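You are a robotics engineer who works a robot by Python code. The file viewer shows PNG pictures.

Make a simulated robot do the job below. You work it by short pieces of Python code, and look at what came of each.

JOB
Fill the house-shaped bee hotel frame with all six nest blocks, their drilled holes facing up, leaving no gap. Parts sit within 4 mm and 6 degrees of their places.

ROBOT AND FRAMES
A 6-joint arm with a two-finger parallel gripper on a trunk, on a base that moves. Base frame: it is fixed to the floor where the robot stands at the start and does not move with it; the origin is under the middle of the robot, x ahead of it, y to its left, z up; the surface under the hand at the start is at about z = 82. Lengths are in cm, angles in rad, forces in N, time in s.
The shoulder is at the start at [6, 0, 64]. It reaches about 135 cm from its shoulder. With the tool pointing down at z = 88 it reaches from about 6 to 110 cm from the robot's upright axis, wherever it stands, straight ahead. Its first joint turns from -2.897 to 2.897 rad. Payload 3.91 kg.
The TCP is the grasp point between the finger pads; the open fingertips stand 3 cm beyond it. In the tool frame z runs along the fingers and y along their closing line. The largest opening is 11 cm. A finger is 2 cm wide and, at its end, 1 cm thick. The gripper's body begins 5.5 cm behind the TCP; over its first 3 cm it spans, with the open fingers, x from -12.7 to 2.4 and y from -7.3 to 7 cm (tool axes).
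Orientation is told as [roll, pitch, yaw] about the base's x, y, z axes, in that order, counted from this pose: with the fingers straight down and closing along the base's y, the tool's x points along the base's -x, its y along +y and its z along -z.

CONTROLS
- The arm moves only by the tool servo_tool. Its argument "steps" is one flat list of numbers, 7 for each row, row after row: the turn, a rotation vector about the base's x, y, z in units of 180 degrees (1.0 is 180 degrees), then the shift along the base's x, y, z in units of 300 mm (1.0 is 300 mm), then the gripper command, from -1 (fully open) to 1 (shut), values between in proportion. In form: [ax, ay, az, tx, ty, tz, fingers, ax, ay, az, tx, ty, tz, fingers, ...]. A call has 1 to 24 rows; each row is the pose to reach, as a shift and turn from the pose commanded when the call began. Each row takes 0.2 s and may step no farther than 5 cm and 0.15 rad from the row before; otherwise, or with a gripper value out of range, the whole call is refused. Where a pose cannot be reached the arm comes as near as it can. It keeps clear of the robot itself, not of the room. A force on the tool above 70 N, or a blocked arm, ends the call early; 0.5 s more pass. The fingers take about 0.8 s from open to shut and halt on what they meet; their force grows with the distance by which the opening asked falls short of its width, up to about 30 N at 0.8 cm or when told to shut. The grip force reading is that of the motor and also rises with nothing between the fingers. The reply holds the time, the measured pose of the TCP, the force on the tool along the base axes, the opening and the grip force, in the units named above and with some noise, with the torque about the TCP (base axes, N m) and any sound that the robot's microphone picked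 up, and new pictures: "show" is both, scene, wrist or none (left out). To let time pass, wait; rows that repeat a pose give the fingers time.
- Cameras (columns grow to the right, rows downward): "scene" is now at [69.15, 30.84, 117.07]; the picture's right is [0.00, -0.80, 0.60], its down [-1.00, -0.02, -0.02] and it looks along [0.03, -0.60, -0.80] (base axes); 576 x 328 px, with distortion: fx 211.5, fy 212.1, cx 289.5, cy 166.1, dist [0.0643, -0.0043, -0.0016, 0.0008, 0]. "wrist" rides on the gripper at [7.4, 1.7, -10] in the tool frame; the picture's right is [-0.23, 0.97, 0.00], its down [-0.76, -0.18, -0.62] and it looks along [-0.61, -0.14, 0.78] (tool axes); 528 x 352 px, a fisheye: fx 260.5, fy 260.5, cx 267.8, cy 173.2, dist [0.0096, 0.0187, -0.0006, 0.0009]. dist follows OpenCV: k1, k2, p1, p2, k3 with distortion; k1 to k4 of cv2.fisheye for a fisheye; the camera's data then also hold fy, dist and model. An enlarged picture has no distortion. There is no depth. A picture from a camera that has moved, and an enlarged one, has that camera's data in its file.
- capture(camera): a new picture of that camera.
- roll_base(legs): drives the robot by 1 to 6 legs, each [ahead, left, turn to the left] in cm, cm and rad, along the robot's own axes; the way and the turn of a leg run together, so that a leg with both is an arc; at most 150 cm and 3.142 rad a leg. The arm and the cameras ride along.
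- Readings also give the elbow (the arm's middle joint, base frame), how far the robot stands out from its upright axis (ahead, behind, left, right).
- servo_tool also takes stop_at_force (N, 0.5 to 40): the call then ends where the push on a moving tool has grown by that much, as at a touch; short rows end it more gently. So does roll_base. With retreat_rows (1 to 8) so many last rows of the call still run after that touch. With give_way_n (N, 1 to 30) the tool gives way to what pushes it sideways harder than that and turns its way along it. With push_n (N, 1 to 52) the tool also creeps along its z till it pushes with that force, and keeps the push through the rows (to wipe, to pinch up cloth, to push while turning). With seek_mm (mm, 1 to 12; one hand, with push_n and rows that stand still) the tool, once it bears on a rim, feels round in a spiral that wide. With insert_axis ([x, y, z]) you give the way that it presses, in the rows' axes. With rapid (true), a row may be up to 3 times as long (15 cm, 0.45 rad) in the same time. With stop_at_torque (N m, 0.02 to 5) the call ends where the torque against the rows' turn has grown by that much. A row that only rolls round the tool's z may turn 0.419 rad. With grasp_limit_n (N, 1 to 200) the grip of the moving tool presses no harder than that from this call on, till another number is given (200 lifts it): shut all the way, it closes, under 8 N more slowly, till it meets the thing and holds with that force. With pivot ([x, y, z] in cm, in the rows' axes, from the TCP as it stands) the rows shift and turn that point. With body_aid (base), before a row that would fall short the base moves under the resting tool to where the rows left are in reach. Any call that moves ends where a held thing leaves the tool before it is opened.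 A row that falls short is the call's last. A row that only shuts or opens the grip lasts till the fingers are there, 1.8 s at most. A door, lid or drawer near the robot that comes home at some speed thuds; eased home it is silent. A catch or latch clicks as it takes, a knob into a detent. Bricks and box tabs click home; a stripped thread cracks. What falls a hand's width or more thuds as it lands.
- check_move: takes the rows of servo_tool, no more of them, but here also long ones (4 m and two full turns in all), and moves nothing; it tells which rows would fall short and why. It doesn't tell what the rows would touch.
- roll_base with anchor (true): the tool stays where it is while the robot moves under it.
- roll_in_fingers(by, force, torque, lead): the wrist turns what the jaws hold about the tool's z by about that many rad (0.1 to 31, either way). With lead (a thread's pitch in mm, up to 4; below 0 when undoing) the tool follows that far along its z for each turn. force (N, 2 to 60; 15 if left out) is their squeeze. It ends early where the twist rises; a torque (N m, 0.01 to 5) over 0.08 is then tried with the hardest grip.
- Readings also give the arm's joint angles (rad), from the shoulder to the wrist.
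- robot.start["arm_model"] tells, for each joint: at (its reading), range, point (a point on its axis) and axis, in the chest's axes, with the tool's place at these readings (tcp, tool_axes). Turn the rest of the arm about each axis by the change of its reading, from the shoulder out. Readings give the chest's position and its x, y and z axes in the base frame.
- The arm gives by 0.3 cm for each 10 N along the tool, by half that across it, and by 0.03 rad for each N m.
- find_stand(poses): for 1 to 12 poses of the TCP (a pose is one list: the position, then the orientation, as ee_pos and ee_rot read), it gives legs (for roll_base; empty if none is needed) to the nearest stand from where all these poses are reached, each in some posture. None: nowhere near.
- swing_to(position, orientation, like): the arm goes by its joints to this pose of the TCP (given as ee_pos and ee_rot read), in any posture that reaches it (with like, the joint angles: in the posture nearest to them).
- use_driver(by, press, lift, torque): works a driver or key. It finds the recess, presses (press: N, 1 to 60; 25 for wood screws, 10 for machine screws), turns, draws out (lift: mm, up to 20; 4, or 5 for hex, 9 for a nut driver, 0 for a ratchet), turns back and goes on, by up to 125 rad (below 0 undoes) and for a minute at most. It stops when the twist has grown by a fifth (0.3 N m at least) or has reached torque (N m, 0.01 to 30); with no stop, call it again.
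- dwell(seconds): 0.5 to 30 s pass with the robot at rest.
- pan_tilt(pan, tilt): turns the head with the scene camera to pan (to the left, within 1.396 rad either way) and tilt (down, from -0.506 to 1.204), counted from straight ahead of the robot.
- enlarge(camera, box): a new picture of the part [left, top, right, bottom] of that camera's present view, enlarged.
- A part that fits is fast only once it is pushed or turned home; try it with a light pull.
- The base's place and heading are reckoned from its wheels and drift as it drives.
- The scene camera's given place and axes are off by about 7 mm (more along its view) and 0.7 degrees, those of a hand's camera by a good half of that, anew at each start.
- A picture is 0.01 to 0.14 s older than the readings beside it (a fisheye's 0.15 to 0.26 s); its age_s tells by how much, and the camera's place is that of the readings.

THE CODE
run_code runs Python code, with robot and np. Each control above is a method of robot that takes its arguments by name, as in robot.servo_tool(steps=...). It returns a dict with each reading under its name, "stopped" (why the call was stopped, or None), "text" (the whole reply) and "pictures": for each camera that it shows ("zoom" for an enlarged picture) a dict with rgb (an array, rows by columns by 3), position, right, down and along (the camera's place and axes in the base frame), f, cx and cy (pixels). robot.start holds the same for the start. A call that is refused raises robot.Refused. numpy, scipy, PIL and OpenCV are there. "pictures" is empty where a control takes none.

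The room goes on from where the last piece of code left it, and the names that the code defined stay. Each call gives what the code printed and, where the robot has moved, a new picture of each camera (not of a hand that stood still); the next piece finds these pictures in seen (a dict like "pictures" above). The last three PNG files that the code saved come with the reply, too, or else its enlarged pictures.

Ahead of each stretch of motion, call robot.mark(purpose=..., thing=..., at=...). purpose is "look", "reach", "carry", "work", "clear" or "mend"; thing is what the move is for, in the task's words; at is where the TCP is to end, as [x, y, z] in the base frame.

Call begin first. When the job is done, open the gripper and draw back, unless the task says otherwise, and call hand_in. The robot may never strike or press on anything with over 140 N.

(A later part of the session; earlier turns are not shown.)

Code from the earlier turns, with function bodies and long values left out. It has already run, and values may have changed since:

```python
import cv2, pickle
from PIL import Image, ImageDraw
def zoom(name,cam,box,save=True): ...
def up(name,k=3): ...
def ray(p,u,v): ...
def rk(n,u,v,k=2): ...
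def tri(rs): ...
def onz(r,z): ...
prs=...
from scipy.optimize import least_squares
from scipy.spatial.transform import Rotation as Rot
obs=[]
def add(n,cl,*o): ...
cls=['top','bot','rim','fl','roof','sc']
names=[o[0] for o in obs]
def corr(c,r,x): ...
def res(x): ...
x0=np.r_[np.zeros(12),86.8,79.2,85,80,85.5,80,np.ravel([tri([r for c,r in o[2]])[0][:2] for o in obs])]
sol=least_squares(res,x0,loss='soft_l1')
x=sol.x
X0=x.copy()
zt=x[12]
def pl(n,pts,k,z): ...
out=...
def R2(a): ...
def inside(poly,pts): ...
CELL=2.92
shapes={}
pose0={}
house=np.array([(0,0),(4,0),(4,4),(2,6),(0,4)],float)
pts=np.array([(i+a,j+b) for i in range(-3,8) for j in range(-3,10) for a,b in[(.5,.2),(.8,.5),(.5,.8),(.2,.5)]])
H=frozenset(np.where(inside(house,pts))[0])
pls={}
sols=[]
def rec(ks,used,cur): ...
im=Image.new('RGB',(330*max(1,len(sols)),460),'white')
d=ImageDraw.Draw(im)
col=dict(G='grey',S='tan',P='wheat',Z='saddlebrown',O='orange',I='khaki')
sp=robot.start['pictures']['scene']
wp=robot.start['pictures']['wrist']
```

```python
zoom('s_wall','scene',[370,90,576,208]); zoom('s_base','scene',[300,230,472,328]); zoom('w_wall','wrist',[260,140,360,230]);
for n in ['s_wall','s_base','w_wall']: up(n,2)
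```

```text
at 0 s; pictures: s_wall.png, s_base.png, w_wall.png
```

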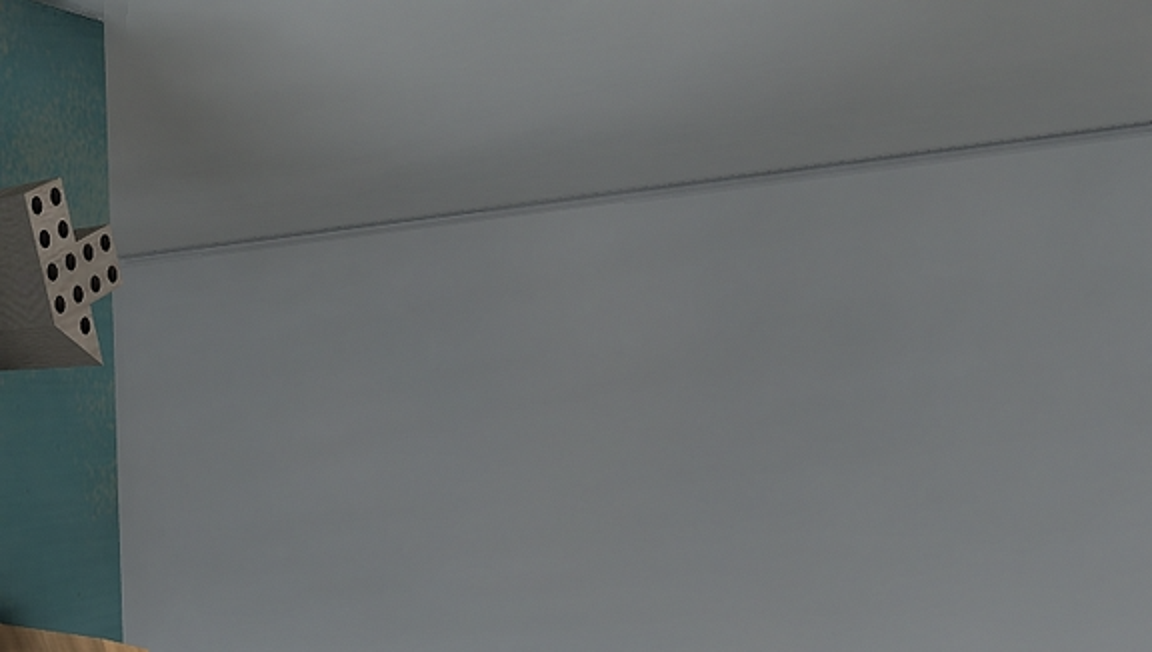

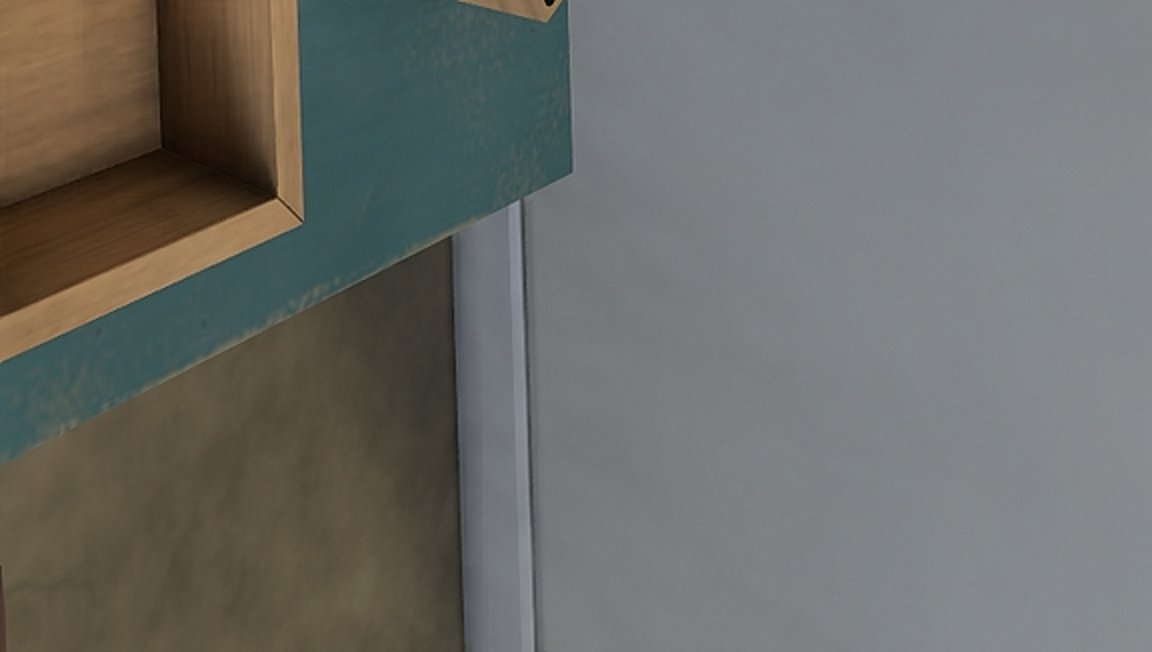

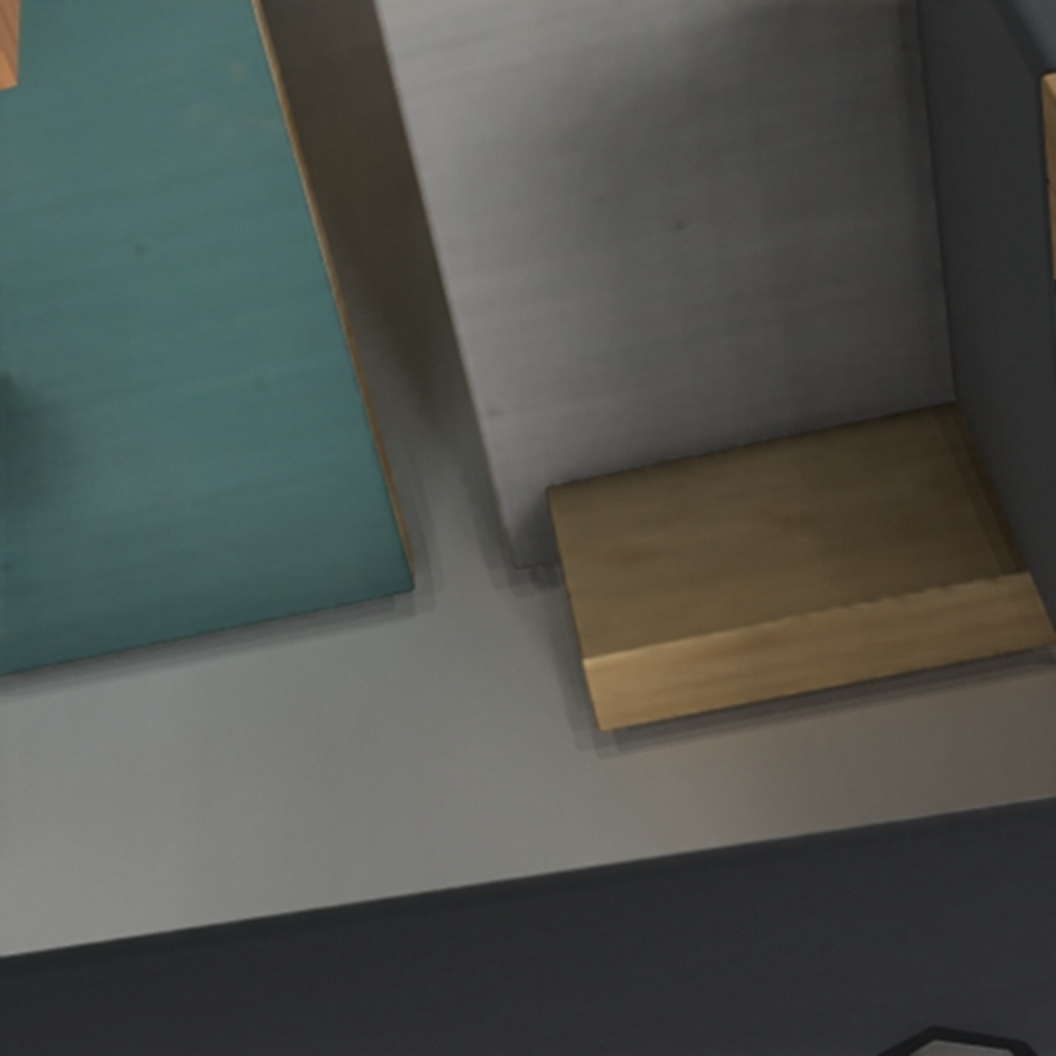

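```python
a=onz(corr('s',rk('s_base',453,240),X0),0); b=onz(corr('s',rk('s_base',463,640),X0),0); print(a,b,np.degrees(np.arctan2(*(a-b)[1::-1])))
for u,v in [(130,257),(600,194),(1140,123)]:
    o,d=corr('s',rk('s_wall',u,v),X0)
    n=np.array([-(a-b)[1],(a-b)[0],0]); n/=np.linalg.norm(n)
    t=((a-o)@n-1.5)/(d@n); c=o+t*d; print(c, 'wall x at y=24, 7.5,-15:',[round(c[0]-(y-c[1])*np.tan(np.radians(2.9)),1) for y in (24,7.5,-15)])
for u,v in [(412,589),(10,672)]: print(onz(corr('w',rk('w_wall',u,v),X0),80.4))
print(onz(corr('w',rk('w_F',664,1027),X0),80.4),onz(corr('s',rk('s_wall',104,21),X0),80.4),onz(corr('s',rk('s_base',573,172),X0),80.4))
print(onz(corr('s',rk('s_Z',310,3),X0),80.4),onz(corr('s',rk('s_Z',1150,247),X0),80.4),onz(corr('s',rk('s_P',1150,162),X0),80.4))
```

```text
[ -15.75 -141.88    0.  ] [ -70.27 -144.21    0.  ] 2.4468650969359955
[  97.79 -138.53   19.15] wall x at y=24, 7.5,-15: [np.float64(89.6), np.float64(90.4), np.float64(91.5)]
[  98.15 -138.51   75.67] wall x at y=24, 7.5,-15: [np.float64(89.9), np.float64(90.8), np.float64(91.9)]
[  98.27 -138.51  113.42] wall x at y=24, 7.5,-15: [np.float64(90.0), np.float64(90.9), np.float64(92.0)]
[89.42 36.73 80.4 ]
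[89.87 27.67 80.4 ]
[ 92.33 -29.41  80.4 ] [ 92.95 -29.66  80.4 ] [ 43.38 -32.31  80.4 ]
[89.94 27.37 80.4 ] [90.84 11.18 80.4 ] [ 92.01 -12.52  80.4 ]
at 0 s; pictures: none, as the robot has not moved
```

```python
src = r'''
import numpy as np, cv2
from scipy.spatial.transform import Rotation as Rot
from scipy.ndimage import map_coordinates, gaussian_filter1d
from PIL import Image, ImageDraw
R0=np.diag([-1.,1,-1])
def rpy2R(r): return Rot.from_euler('xyz',r).as_matrix()@R0
def rv(v): return cv2.Rodrigues(np.asarray(v,float))[0]
def Rz(a): return np.array([[np.cos(a),-np.sin(a),0],[np.sin(a),np.cos(a),0],[0,0,1]])
# outlines in house cells (as they lie when placed), counter-clockwise
POLY={'S':[[1,5],[2,5],[2,4],[3,4],[3,5],[2,6]],
'G':[[4,2],[4,4],[3,5],[3,4],[2,4],[2,3],[3,3],[3,2]],
'O':[[0,2],[1,2],[1,5],[0,4]],
'P':[[0,0],[3,0],[3,1],[2,1],[2,2],[0,2]],
'Z':[[3,0],[4,0],[4,2],[3,2],[3,3],[2,3],[2,1],[3,1]],
'I':[[1,2],[2,2],[2,5],[1,5]]}
POLY={k:np.array(v,float) for k,v in POLY.items()}
CEN={'S':(2.5,4.5),'G':(3,3.5),'O':(.5,3.25),'P':(1.3,1),'Z':(3,1.5),'I':(1.5,3.5),'F':(2,2)}
CEN={k:np.array(v,float) for k,v in CEN.items()}
def offs(p,d):
    e=np.roll(p,-1,0)-p; e=e/np.linalg.norm(e,axis=1)[:,None]; n=np.c_[e[:,1],-e[:,0]]; m=np.roll(n,1,0)
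    d=np.broadcast_to(d,(len(p),)); dm=np.roll(d,1)
    det=m[:,0]*n[:,1]-m[:,1]*n[:,0]
    return p+np.c_[(dm*n[:,1]-d*m[:,1])/det,(m[:,0]*d-n[:,0]*dm)/det]
def inpoly(p,q):
    x=q[:,0][:,None];y=q[:,1][:,None];a=p;b=np.roll(p,-1,0)
    with np.errstate(all='ignore'):
        c=((a[:,1]>y)!=(b[:,1]>y))&(x<(b[:,0]-a[:,0])*(y-a[:,1])/(b[:,1]-a[:,1])+a[:,0])
    return c.sum(1)%2==1
HOLES={}
for k,p in POLY.items():
    g=np.array([(i/2+.25,j/2+.25) for i in range(8) for j in range(12)])
    HOLES[k]=g[inpoly(offs(p,-.1),g)]
HOUSE=np.array([(0,0),(4,0),(4,4),(2,6),(0,4)],float)
def outline(k,P): return offs((POLY[k]-CEN[k])*P['blk'][0],-P['blk'][1])
def finner(P): return offs((HOUSE-CEN['F'])*P['blk'][0],P['frm'][0])
def segs(k,P):
    """edges in the object's frame: (n,2,3); block z=0 at its foot, frame z=0 at its floor"""
    S=[]
    def ring(p,z,idx=None,trim=0):
        q=np.roll(p,-1,0); s=np.stack([np.c_[p,np.full(len(p),z)],np.c_[q,np.full(len(p),z)]],1)
        return s if idx is None else s[idx]
    def vert(p,z0,z1): return np.stack([np.c_[p,np.full(len(p),z0)],np.c_[p,np.full(len(p),z1)]],1)
    if k=='F':
        gap,tw,tr,hr,ho,gr=P['frm']; c=(HOUSE-CEN['F'])*P['blk'][0]
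        pi=offs(c,gap); po=offs(c,gap+np.array([tw,tw,tr,tr,tw])); pr=offs(c,gap+np.array([0,0,gr,gr,0]))
        def tr_(s,a,b): return np.stack([s[:,0]+(s[:,1]-s[:,0])*a,s[:,0]+(s[:,1]-s[:,0])*b],1)
        S=[tr_(ring(pi,hr,[0,1,4]),.04,.96),tr_(ring(po,hr,[0,1,4]),.08,.92),tr_(ring(pr,ho,[2,3]),.05,.95),tr_(ring(po,ho,[2,3]),.1,.9),ring(pi,0),vert(pi,0,hr)]
        return np.concatenate(S)
    p=outline(k,P); h=P['blk'][2]
    return np.concatenate([ring(p,h),ring(p,0),vert(p,0,h)])
def prisms(k,P):
    if k=='F':
        gap,tw,tr,hr,ho,gr=P['frm']; c=(HOUSE-CEN['F'])*P['blk'][0]
        pi=offs(c,gap); po=offs(c,gap+np.array([tw,tw,tr,tr,tw]))
        return [(np.array([po[i],po[(i+1)%5],pi[(i+1)%5],pi[i]]),-.8,ho if i in(2,3) else hr) for i in range(5)]
    return [(outline(k,P),0,P['blk'][2])]
def hits(pr,o,X,eps=.06):
    p,z0,z1=pr; D=X-o; L=np.linalg.norm(D,axis=1); tm=1-eps/L; h=np.zeros(len(X),bool)
    with np.errstate(all='ignore'):
        for z in(z0,z1):
            t=(z-o[2])/D[:,2]; h|=(t>0)&(t<tm)&inpoly(p,o[:2]+t[:,None]*D[:,:2])
        for a,b in zip(p,np.roll(p,-1,0)):
            e=b-a; den=D[:,0]*e[1]-D[:,1]*e[0]; w=a-o[:2]
            t=(w[0]*e[1]-w[1]*e[0])/den; s=(w[0]*D[:,1]-w[1]*D[:,0])/den; z=o[2]+t*D[:,2]
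            h|=(t>0)&(t<tm)&(s>=0)&(s<=1)&(z>z0)&(z<z1)
    return h
def box(x0,x1,y0,y1,z0,z1): return (np.array([(x0,y0),(x1,y0),(x1,y1),(x0,y1)],float),z0,z1)
def handprisms(w):
    w=w/2
    return [box(-2.5,2.5,-7.2,7.2,-14,-5.4),box(-1.15,1.15,w-.05,w+1.3,-5.5,3.1),box(-1.15,1.15,-w-1.3,-w+.05,-5.5,3.1),box(-1.4,1.4,w,w+1.9,-5.5,.6),box(-1.4,1.4,-w-1.9,-w,-5.5,.6)]
class World:
    def __init__(s): s.P={}; s.pri={}; s.shots={}; s.views=[]
    def par(s,n,v,sig,mean=None):
        s.P[n]=np.array(v,float); s.pri[n]=(np.array(v if mean is None else mean,float),np.array(sig,float)*np.ones(len(v)))
    def hand(s,sh,P):
        S=s.shots[sh]; d=P['h_'+sh]; return rv(d[3:])@S['R'],S['t']+d[:3]
    def cam(s,v,P):
        R,t=s.hand(v['shot'],P); e=P['c_'+v['cam']]
        return R@v['Rc']@rv(e[3:]), t+R@(v['tc']+v['Rc']@e[:3])
    def obj(s,sh,k,P):
        kind,n=s.shots[sh]['state'][k]; q=P[n]
        if kind=='table': return Rz(q[2]),np.array([q[0],q[1],P['zT'][0]])
        if kind=='frame': return Rz(q[2]),np.array([q[0],q[1],P['zT'][1]])
        if kind=='in':
            f=P['F']; Rf=Rz(f[2]); return Rf@rv(q[3:]),np.array([f[0],f[1],P['zT'][1]])+Rf@(np.r_[(CEN[k]-CEN['F'])*P['blk'][0],0]+q[:3])
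        if kind=='held':
            R,t=s.hand(sh,P); Rh,th=s.nom[n]; return R@Rh@rv(q[3:]),t+R@(th+Rh@q[:3])
    nom={}
    def deps(s,v,k):
        kind,n=s.shots[v['shot']]['state'][k]
        return ['h_'+v['shot'],'c_'+v['cam'],n,'blk']+(['zT'] if kind!='held' else [])+(['frm'] if k=='F' else ['r_'+k])+(['F'] if kind=='in' else [])
    def pts(s,k,P,sel):
        si,st,hi,ha=sel; S=segs(k,P)
        X=S[si,0]+(S[si,1]-S[si,0])*st[:,None]; T=(S[si,1]-S[si,0])
        if len(hi):
            c=(HOLES[k][hi]-CEN[k])*P['blk'][0]+P['r_'+k][0]*np.c_[np.cos(ha),np.sin(ha)]
            X=np.r_[X,np.c_[c,np.full(len(c),P['blk'][2])]]; T=np.r_[T,np.c_[-np.sin(ha),np.cos(ha),0*ha]]
        return X,T/np.linalg.norm(T,axis=1)[:,None]
    def proj(s,v,X,P):
        R,t=s.cam(v,P); c=(X-t)@R
        return np.c_[v['f']*c[:,0]/c[:,2]+v['cx'],v['f']*c[:,1]/c[:,2]+v['cy']],c[:,2]
    def visible(s,v,k,step=.3,nh=10):
        P=s.P; S=segs(k,P); si=[];st=[]
        for i,g in enumerate(S):
            L=np.linalg.norm(g[1]-g[0]); n=max(2,int((L-.4)/step)); si+=[i]*n; st+=list(np.linspace(.2/L,1-.2/L,n))
        si=np.array(si);st=np.array(st)
        if k=='F': hi=np.zeros(0,int);ha=np.zeros(0)
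        else: hi=np.repeat(np.arange(len(HOLES[k])),nh); ha=np.tile(np.arange(nh)*2*np.pi/nh,len(HOLES[k]))
        X,T=s.pts(k,P,(si,st,hi,ha)); R,t=s.obj(v['shot'],k,P); X=X@R.T+t
        uv,z=s.proj(v,X,P); H,W_=v['img'].shape[:2]
        ok=(z>2)&(uv[:,0]>6)&(uv[:,0]<W_-7)&(uv[:,1]>6)&(uv[:,1]<H-7)
        if ok.sum()<8: return None
        o=s.cam(v,P)[1]
        for j in s.shots[v['shot']]['state']:
            Rj,tj=s.obj(v['shot'],j,P)
            for pr in prisms(j,P): ok&=~hits(pr,(o-tj)@Rj,(X-tj)@Rj)
        Rj,tj=s.hand(v['shot'],P)
        for pr in handprisms(s.shots[v['shot']]['open']): ok&=~hits(pr,(o-tj)@Rj,(X-tj)@Rj,0)
        if ok.sum()<8: return None
        a=ok[:len(si)];b=ok[len(si):]
        return (si[a],st[a],hi[b],ha[b])
    def match(s,v,rng,only=None):
        """rng: search range in cm at the object"""
        P=s.P; v.setdefault('m',{})
        for k in s.shots[v['shot']]['state']:
            if only and k not in only: continue
            v['m'].pop(k,None)
            if k in v.get('skip',''): continue
            sel=s.visible(v,k)
            if sel is None: continue
            X,T=s.pts(k,P,sel); R,t=s.obj(v['shot'],k,P); X=X@R.T+t; T=T@R.T
            uv,z=s.proj(v,X,P); tg=s.proj(v,X+T*.01,P)[0]-uv; sc=np.linalg.norm(tg,axis=1); tg/=sc[:,None]; n=np.c_[-tg[:,1],tg[:,0]]
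            r=float(np.clip(rng*v['f']/np.median(z),2.5,30)); ds=np.arange(-r-3,r+3.01,.5)
            wt=np.r_[np.full(len(sel[0]),1.5),np.full(len(sel[2]),.4)]
            prof=0
            for a in(-1.5,-.5,.5,1.5):
                q=uv[:,None]+n[:,None]*ds[None,:,None]+(tg*a*wt[:,None])[:,None]
                prof=prof+np.stack([map_coordinates(v['img'][...,c],[q[...,1],q[...,0]],order=1,mode='nearest') for c in range(3)],-1)/4
            g=np.linalg.norm(gaussian_filter1d(prof,1.6,axis=1,order=1),axis=2)*2
            pk=np.zeros_like(g,bool); pk[:,1:-1]=(g[:,1:-1]>g[:,:-2])&(g[:,1:-1]>=g[:,2:]); pk&=(np.abs(ds)<=r)
            score=np.where(pk,g*np.exp(-.5*(ds/(r*.8))**2),0); j=np.clip(score.argmax(1),1,len(ds)-2); I=np.arange(len(j))
            a,b,c=g[I,j-1],g[I,j],g[I,j+1]; d=ds[j]+.5*.5*(a-c)/np.minimum(a-2*b+c,-1e-9)
            ok=(score[I,j]>0)&(b>2.2)
            if ok.sum()<8: continue
            A=ok[:len(sel[0])];B=ok[len(sel[0]):]
            w=np.clip(b/7,.3,1)*np.r_[np.ones(len(sel[0])),np.full(len(sel[2]),.6)]
            v['m'][k]=dict(sel=(sel[0][A],sel[1][A],sel[2][B],sel[3][B]),q=(uv+n*d[:,None])[ok],n=n[ok],w=w[ok])
    def resid(s,v,k,P):
        m=v['m'][k]; X,_=s.pts(k,P,m['sel']); R,t=s.obj(v['shot'],k,P)
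        return ((s.proj(v,X@R.T+t,P)[0]-m['q'])*m['n']).sum(1)
    def solve(s,views,free=None,it=3,c=1.,sig=1.5):
        G=[(v,k) for v in views for k in v.get('m',{})]
        names=[n for n in s.P if any(n in s.deps(v,k) for v,k in G) and (free is None or free(n))]
        ix={};N=0
        for n in names: ix[n]=np.arange(N,N+len(s.P[n])); N+=len(s.P[n])
        for _ in range(it):
            A=np.zeros((N,N));b=np.zeros(N);allr=[]
            for v,k in G:
                r=s.resid(v,k,s.P); J=[];I=[]; allr.append(r)
                for n in s.deps(v,k):
                    if n not in ix: continue
                    for i in range(len(s.P[n])):
                        Q=dict(s.P); Q[n]=s.P[n].copy(); Q[n][i]+=1e-5; J.append((s.resid(v,k,Q)-r)/1e-5); I.append(ix[n][i])
                if not J: continue
                J=np.array(J); w=v['m'][k]['w']**2/(1+(r/c)**2)/sig**2
                A[np.ix_(I,I)]+=(J*w)@J.T; b[I]+=(J*w)@r
            for n in names:
                mu,sg=s.pri[n]; A[ix[n],ix[n]]+=1/sg**2; b[ix[n]]+=(s.P[n]-mu)/sg**2
            d=-np.linalg.solve(A,b)
            for n in names: s.P[n]=s.P[n]+d[ix[n]]
        C=np.sqrt(np.diag(np.linalg.inv(A))); s.sd={n:C[ix[n]] for n in names}
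        r=np.concatenate(allr); return len(r),round(float(np.median(np.abs(r))),3)
    def draw(s,v,k=2):
        im=Image.fromarray(v['rgb']).resize((v['rgb'].shape[1]*k,v['rgb'].shape[0]*k),Image.BICUBIC); d=ImageDraw.Draw(im)
        for o in s.shots[v['shot']]['state']:
            sel=s.visible(v,o)
            if sel is None: continue
            X,_=s.pts(o,s.P,sel); R,t=s.obj(v['shot'],o,s.P); uv=(s.proj(v,X@R.T+t,s.P)[0]+.5)*k-.5
            for a,b in uv: d.rectangle([a-.6,b-.6,a+.6,b+.6],fill=(255,0,0) if o!='F' else (0,255,255))
        return im
    def addview(s,sh,cam,p,Rh=None,th=None):
        S=s.shots[sh]; Rh=S['R'] if Rh is None else Rh; th=S['t'] if th is None else th
        Rc=Rot.from_matrix(np.c_[p['right'],p['down'],p['along']]).as_matrix()
        v=dict(shot=sh,cam=cam,Rc=Rh.T@Rc,tc=Rh.T@(np.array(p['position'])-th),f=p['f'],cx=p['cx'],cy=p['cy'],rgb=p['rgb'],img=(255*(p['rgb']/255.)**.8).astype(np.float32))
        s.views.append(v); return v
def sheet(ims,name,cols=2):
    w=max(i.width for i in ims);h=max(i.height for i in ims);r=(len(ims)+cols-1)//cols
    o=Image.new('RGB',(w*cols,h*r))
    for n,i in enumerate(ims): o.paste(i,(n%cols*w,n//cols*h))
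    o.save(name)
'''
open('vis.py','w').write(src); exec(src)
r=robot.capture(camera='wrist'); print(r['text']); print(r.keys()); p=r['pictures']['wrist']; print({k:v for k,v in p.items() if k!='rgb'})
r=robot.enlarge(camera='wrist',box=[100,100,188,188]); print(r['text'],r.keys());p=r['pictures']['zoom']; print({k:v for k,v in p.items() if k!='rgb'})
print({k:len(v) for k,v in HOLES.items()})
# hand's size from the wrist picture
Rt=rpy2R(robot.start['ee_rot']); tt=np.array(robot.start['ee_pos'])
def toolray(p,u,v):
    o,d=ray(p,u,v); return Rt.T@(o-tt),Rt.T@d
for n,(u,v) in dict(railL_lo=(283,735),railL_hi=(222,880),railR_lo=(1350,583),railR_hi=(1448,743),tealL=(225,905),tealL2=(163,1050),tealR=(1450,790),tealR2=(1580,1040)).items():
    o,d=toolray(wp,u/3,v/3); print(n,o+d*(2.4-o[0])/d[0])
```

```text
taken
dict_keys(['stopped', 'text', 'taken', 'pictures'])
{'position': array([ 50.57,  38.57, 121.9 ]), 'right': array([ 0.23,  0.97, -0.  ]), 'down': array([ 0.76, -0.18,  0.62]), 'along': array([ 0.61, -0.14, -0.78]), 'f': 260.5, 'cx': 267.8, 'cy': 173.2, 'fy': 260.5, 'dist': array([ 0.01,  0.02, -0.  ,  0.  ]), 'model': 'fisheye', 'age_s': 0.206}
4.50 times; it has an f, cx and cy of its own dict_keys(['stopped', 'text', '4.50 times; it has an f, cx and cy of its own', 'pictures'])
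{'position': array([ 50.57,  38.57, 121.9 ]), 'right': array([ 0.23,  0.97, -0.  ]), 'down': array([ 0.76, -0.18,  0.62]), 'along': array([ 0.61, -0.14, -0.78]), 'f': 1172.5, 'cx': 898.7, 'cy': 421.2, 'age_s': 0.206}
{'S': 6, 'G': 13, 'O': 9, 'P': 20, 'Z': 16, 'I': 12}
railL_lo [ 2.4  -5.15 -5.89]
railL_hi [ 2.4  -5.06 -7.74]
railR_lo [ 2.4   5.61 -5.96]
railR_hi [ 2.4   5.61 -7.69]
tealL [ 2.4  -4.85 -8.01]
tealL2 [ 2.4  -4.94 -9.54]
tealR [ 2.4   5.42 -8.05]
tealR2 [ 2.4   5.5  -9.99]
at 0 s; pictures: 017_zoom.png
```

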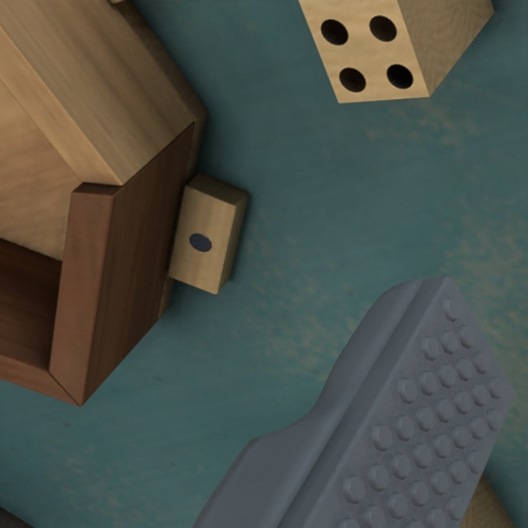

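```python
Wd=World()
Wd.par('blk',[2.92,.05,7.27],[.3,.05,1]); Wd.par('frm',[.06,1.2,1.2,5.2,5.77,.06],[.1,.3,.3,.5,.5,.2]); Wd.par('zT',[80.4,81.22],[3,3])
Wd.par('c_w',np.zeros(6),[.3,.3,.4,.006,.006,.006]); Wd.par('c_s0',np.zeros(6),[.5,.5,.8,.01,.01,.01])
def procr(a,b):
    ca,cb=a.mean(0),b.mean(0); A=a-ca;B=b-cb; th=np.arctan2((A[:,0]*B[:,1]-A[:,1]*B[:,0]).sum(),(A*B).sum()); return np.r_[cb-R2(th)@ca,th]
state={}
for k in 'SGOPZI':
    q=procr((sols[0][k][3]-CEN[k])*2.92,out[k])
    if k=='I': q[2]=(q[2]+2*np.pi)%(2*np.pi)-np.pi
    Wd.par('t_'+k,q,[3,3,.3]); Wd.par('r_'+k,[.39],[.1]); state[k]=('table','t_'+k); print(k,q[:2],np.degrees(q[2]))
q=procr((np.array([(0,0),(4,0),(4,4),(0,4)])-CEN['F'])*2.92,out['Frim']); Wd.par('F',q,[3,3,.3]); state['F']=('frame','F'); print(q)
def native(p,X):
    c=(X-p['position'])@np.c_[p['right'],p['down'],p['along']]
    K=np.array([[p['f'],0,p['cx']],[0,p['fy'],p['cy']],[0,0,1.]]); z=np.zeros(3)
    if p['model']=='fisheye': uv=cv2.fisheye.projectPoints(c.reshape(-1,1,3),z,z,K,np.array(p['dist'],float))[0][:,0]
    else: uv=cv2.projectPoints(c.reshape(-1,1,3),z,z,K,np.array(p['dist'],float))[0][:,0]
    return uv,c[:,2]/np.linalg.norm(c,axis=1)
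scam='s0'
def shot(name,r,objs='SGOPZIF',cams=('scene','wrist'),maxw=170):
    """register the present standstill and take enlarged pictures of the objects"""
    Wd.shots[name]=dict(R=rpy2R(r['ee_rot']),t=np.array(r['ee_pos'],float),open=r['opening'],state=dict(state),r={k:v for k,v in r.items() if k!='pictures'})
    Wd.par('h_'+name,np.zeros(6),[.04]*3+[.0015]*3); vs=[]
    for c in cams:
        p=robot.capture(camera=c)['pictures'][c]; Wd.shots[name][c]=p; H_,W_=p['rgb'].shape[:2]; asp=W_/H_ if c=='scene' else 1.
        for k in objs:
            R,t=Wd.obj(name,k,Wd.P); S=segs(k,Wd.P); X=np.concatenate([S[:,0]+(S[:,1]-S[:,0])*a for a in (0,.25,.5,.75,1)])@R.T+t
            uv,cs=native(p,X); ok=(cs>.45)&(uv[:,0]>0)&(uv[:,0]<W_)&(uv[:,1]>0)&(uv[:,1]<H_)
            o=np.array(p['position']); Sh=Wd.shots[name]
            for pr in handprisms(r['opening'])[:1]: ok&=~hits(pr,(o-Sh['t'])@Sh['R'],(X-Sh['t'])@Sh['R'],0)
            if ok.mean()<.15: continue
            lo=np.maximum(uv[ok].min(0)-8,0); hi=np.minimum(uv[ok].max(0)+8,[W_,H_]); mw=maxw if c=='scene' else maxw*.85
            nx=int(np.ceil((hi[0]-lo[0])/mw)); ny=int(np.ceil((hi[1]-lo[1])/(mw/asp)))
            for i in range(nx):
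                for j in range(ny):
                    a=lo+(hi-lo)*[i/nx,j/ny]; b=lo+(hi-lo)*[(i+1)/nx,(j+1)/ny]
                    if ((uv[ok]>a)&(uv[ok]<b)).all(1).sum()<3: continue
                    try: z=robot.enlarge(camera=c,box=[int(a[0]),int(a[1]),int(b[0]),int(b[1])])['pictures']['zoom']
                    except robot.Refused as e: print('ref',e); continue
                    v=Wd.addview(name,scam if c=='scene' else 'w',z); v['skip']=''.join(j_ for j_ in 'SGOPZIF' if j_!=k and (state[j_][0] in('table','held') or state[k][0] in('table','held'))); v['for']=k; vs.append(v)
    return vs
V0=shot('start',robot.start,maxw=130); print(len(V0))
def fit(vs,rngs=(.6,.3,.15,.1),allv=None,free=None):
    for g in rngs:
        for v in vs: Wd.match(v,g)
        print(g,Wd.solve(allv or vs,free=free,c=max(1,g*12)),end='; ')
    print()
def show(names=None):
    for n in (names or Wd.P): 
        if n in Wd.sd: print(n,np.array2string(Wd.P[n],precision=3),'sd',np.array2string(Wd.sd[n],precision=3))
# start from the corner fit
Rs=np.c_[sp['right'],sp['down'],sp['along']]; Rw=np.c_[wp['right'],wp['down'],wp['along']]
Wd.P['c_s0']=np.r_[Rs.T@X0[:3],Rs.T@X0[3:6]]; Wd.P['c_w']=np.r_[Rw.T@X0[6:9],Rw.T@X0[9:12]]
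import time; t0=time.time(); fit(V0,(.25,.15,.1,.1)); show(); print(time.time()-t0)
sheet([Wd.draw(v,1) for v in V0 if v['cam']!='w'],'a.png',3); sheet([Wd.draw(v,1) for v in V0 if v['cam']=='w'],'b.png',3)
```

```text
S [ 56.34 -18.48] -147.11839224759063
G [ 76.8 -15.9] 112.07618373392543
O [69.8  28.97] -174.04357002580144
P [82.49  7.47] -90.4532630792004
Z [83.01 24.32] 163.30458111428416
I [56.96 20.4 ] -98.60976727835451
[56.37  1.63 -1.52]
18
0.25 (4502, 0.149); 0.15 (4540, 0.13); 0.1 (4536, 0.125); 0.1 (4536, 0.126); 
blk [2.924 0.04  7.307] sd [0.053 0.002 0.134]
frm [ 0.078  1.227  1.23   5.144  5.792 -0.001] sd [0.007 0.023 0.025 0.095 0.107 0.011]
zT [80.456 81.396] sd [0.769 0.753]
c_w [-0.164 -0.013 -0.035 -0.004 -0.     0.001] sd [0.262 0.266 0.353 0.001 0.003 0.004]
c_s0 [-0.362 -0.165 -0.597 -0.007 -0.004 -0.004] sd [0.269 0.346 0.328 0.003 0.001 0.004]
t_S [ 56.306 -18.383  -2.579] sd [0.39  1.013 0.006]
r_S [0.381] sd [0.012]
t_G [ 76.828 -16.      1.96 ] sd [0.519 0.977 0.006]
r_G [0.381] sd [0.01]
t_O [69.834 28.952 -3.037] sd [0.357 0.298 0.005]
r_O [0.39] sd [0.008]
t_P [82.549  7.384 -1.58 ] sd [0.553 0.589 0.005]
r_P [0.388] sd [0.01]
t_Z [83.084 24.282  2.849] sd [0.545 0.361 0.005]
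r_Z [0.391] sd [0.008]
t_I [56.973 20.397 -1.727] sd [0.285 0.378 0.005]
r_I [0.389] sd [0.008]
F [56.396  1.664 -1.52 ] sd [0.324 0.666 0.005]
h_start [-0.  0. -0.  0. -0.  0.] sd [0.04  0.04  0.04  0.001 0.001 0.001]
7.657972812652588
at 0 s; pictures: a.png, b.png
```

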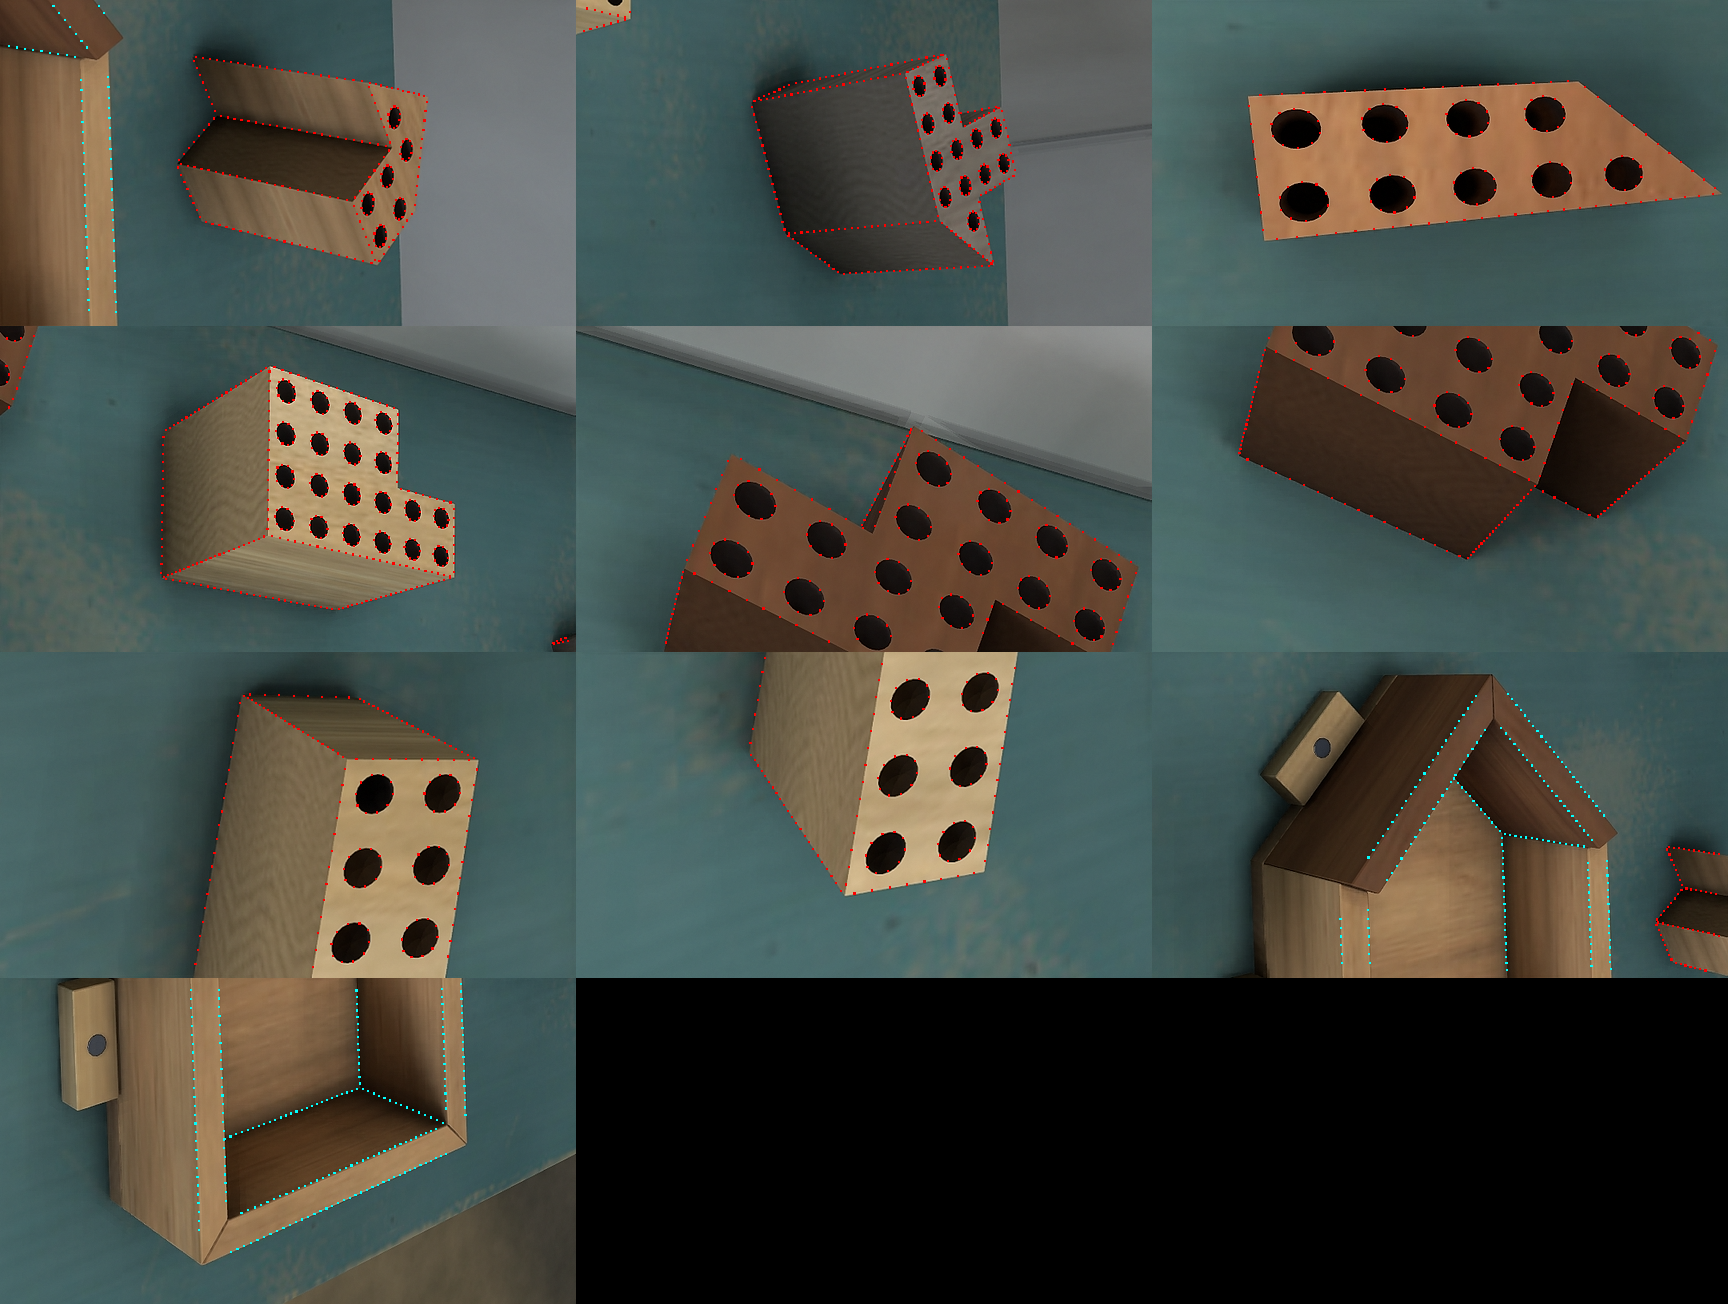

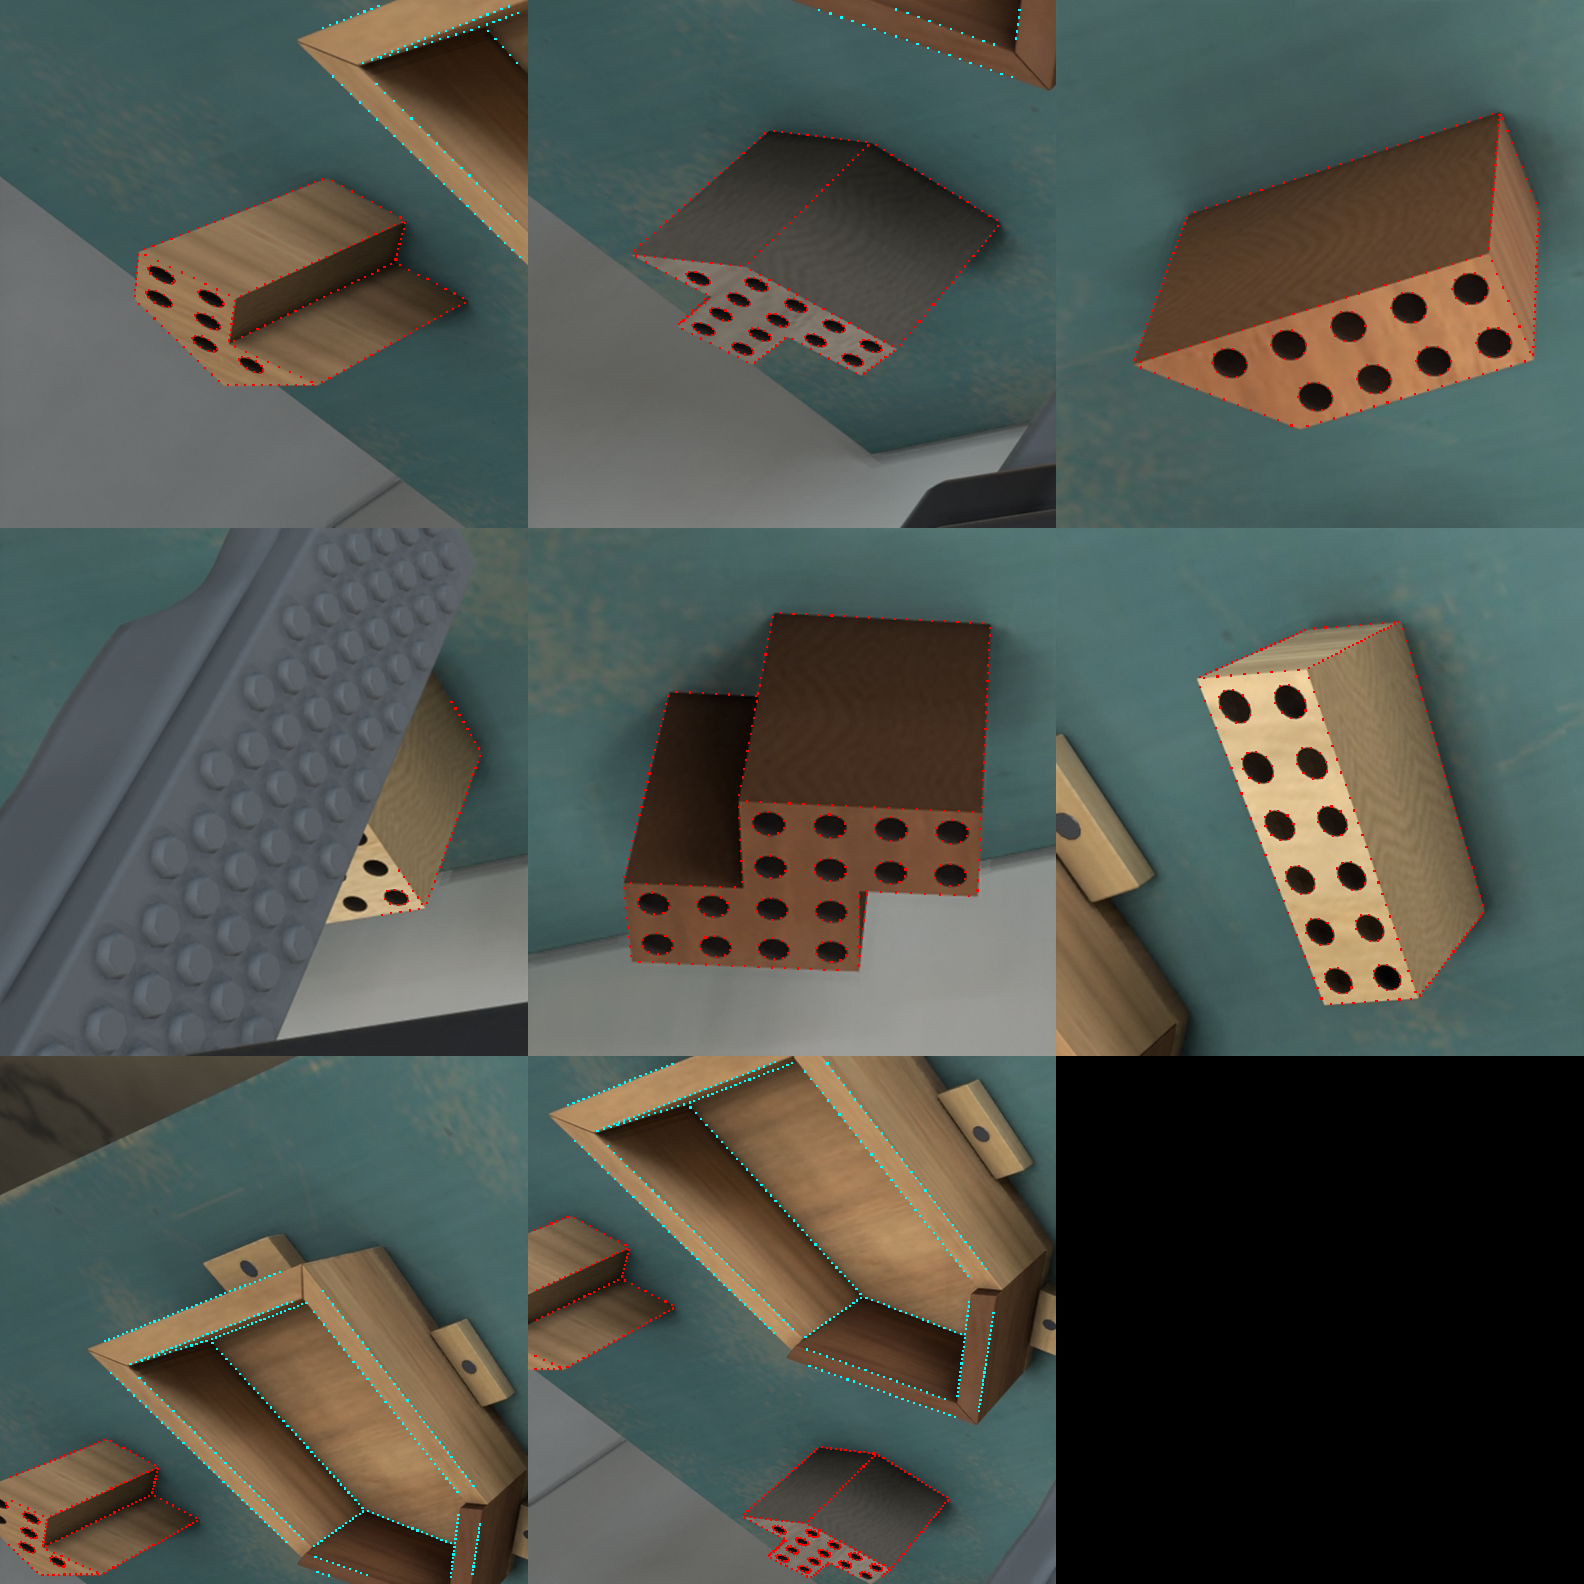

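```python
robot.mark(purpose='look',thing='nest blocks under the fingers',at=robot.start['ee_pos'])
r=robot.pan_tilt(pan=0.42,tilt=0.62); print(r['text']); p=r['pictures']['scene']; print({k:v for k,v in p.items() if k!='rgb'})
last=r
```

```text
clock: 1.6
ee_pos: [57.89, 36.67, 111.86]
ee_rot: [-0.001, 0.002, 0.0]
wrist_force: [0.4, -0.1, 0.7]
ft_torque: [0.0, -0.01, 0.03]
opening: 11.02
gripper_force: 0.0
joint angles: [-0.616, 0.077, 0.0, 1.396, -0.002, 1.667, 0.616]
elbow: [13.62, 5.38, 122.87]
robot x, y, heading: [-0.21, -0.05, -0.002]
stands out: [68.9, 30.5, 43.7, 30.5]
chest position: [6.13, 0.01, 63.74]
chest axes: [[1.0, 0.0, -0.0029], [0.0, 1.0, -0.0014], [0.0029, 0.0014, 1.0]]
head pan, tilt: [0.272, 0.529]
cut short: leg 1
{'position': array([ 63.61,  39.31, 115.49]), 'right': array([-0.  , -0.96, -0.27]), 'down': array([-0.86, -0.14,  0.49]), 'along': array([-0.51,  0.23, -0.83]), 'f': 211.5, 'cx': 289.5, 'cy': 166.1, 'fy': 212.1, 'dist': array([ 0.06, -0.  , -0.  ,  0.  ,  0.  ]), 'model': 'radial', 'age_s': 0.025}
at 2 s; pictures: scene, wrist
```

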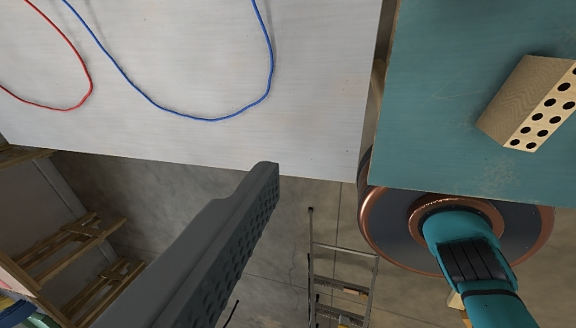

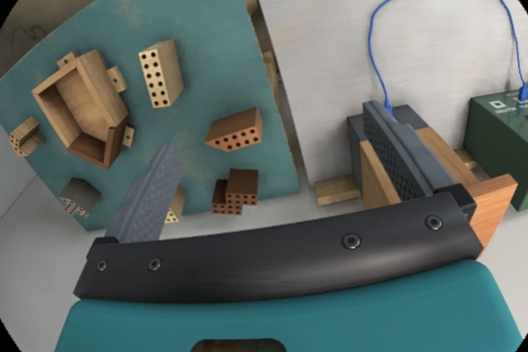

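```python
print(r['stopped'], list(r.keys()))
A=np.c_[p['along']-sp['along'],p['down']-sp['down'],p['right']-sp['right']]; b=p['position']-sp['position']
c=np.linalg.lstsq(A[:,:2],b,rcond=None); print(c[0],c[1]); piv=sp['position']-c[0][0]*sp['along']-c[0][1]*sp['down']; print('pivot tool',Rt.T@(piv-tt),'cam tool',Rt.T@(p['position']-tt))
Image.fromarray(p['rgb']).resize((1728,984),Image.LANCZOS).save('a.png')
```

```text
None ['stopped', 'text', 'clock', 'ee_pos', 'ee_rot', 'wrist_force', 'ft_torque', 'opening', 'gripper_force', 'joint angles', 'elbow', 'robot x, y, heading', 'stands out', 'chest position', 'chest axes', 'head pan, tilt', 'cut short', 'pictures']
[ 9.82 -2.5 ] [0.]
pivot tool [ -8.52   0.05 -13.03] cam tool [-5.74  2.66 -3.64]
at 2 s; pictures: a.png
```

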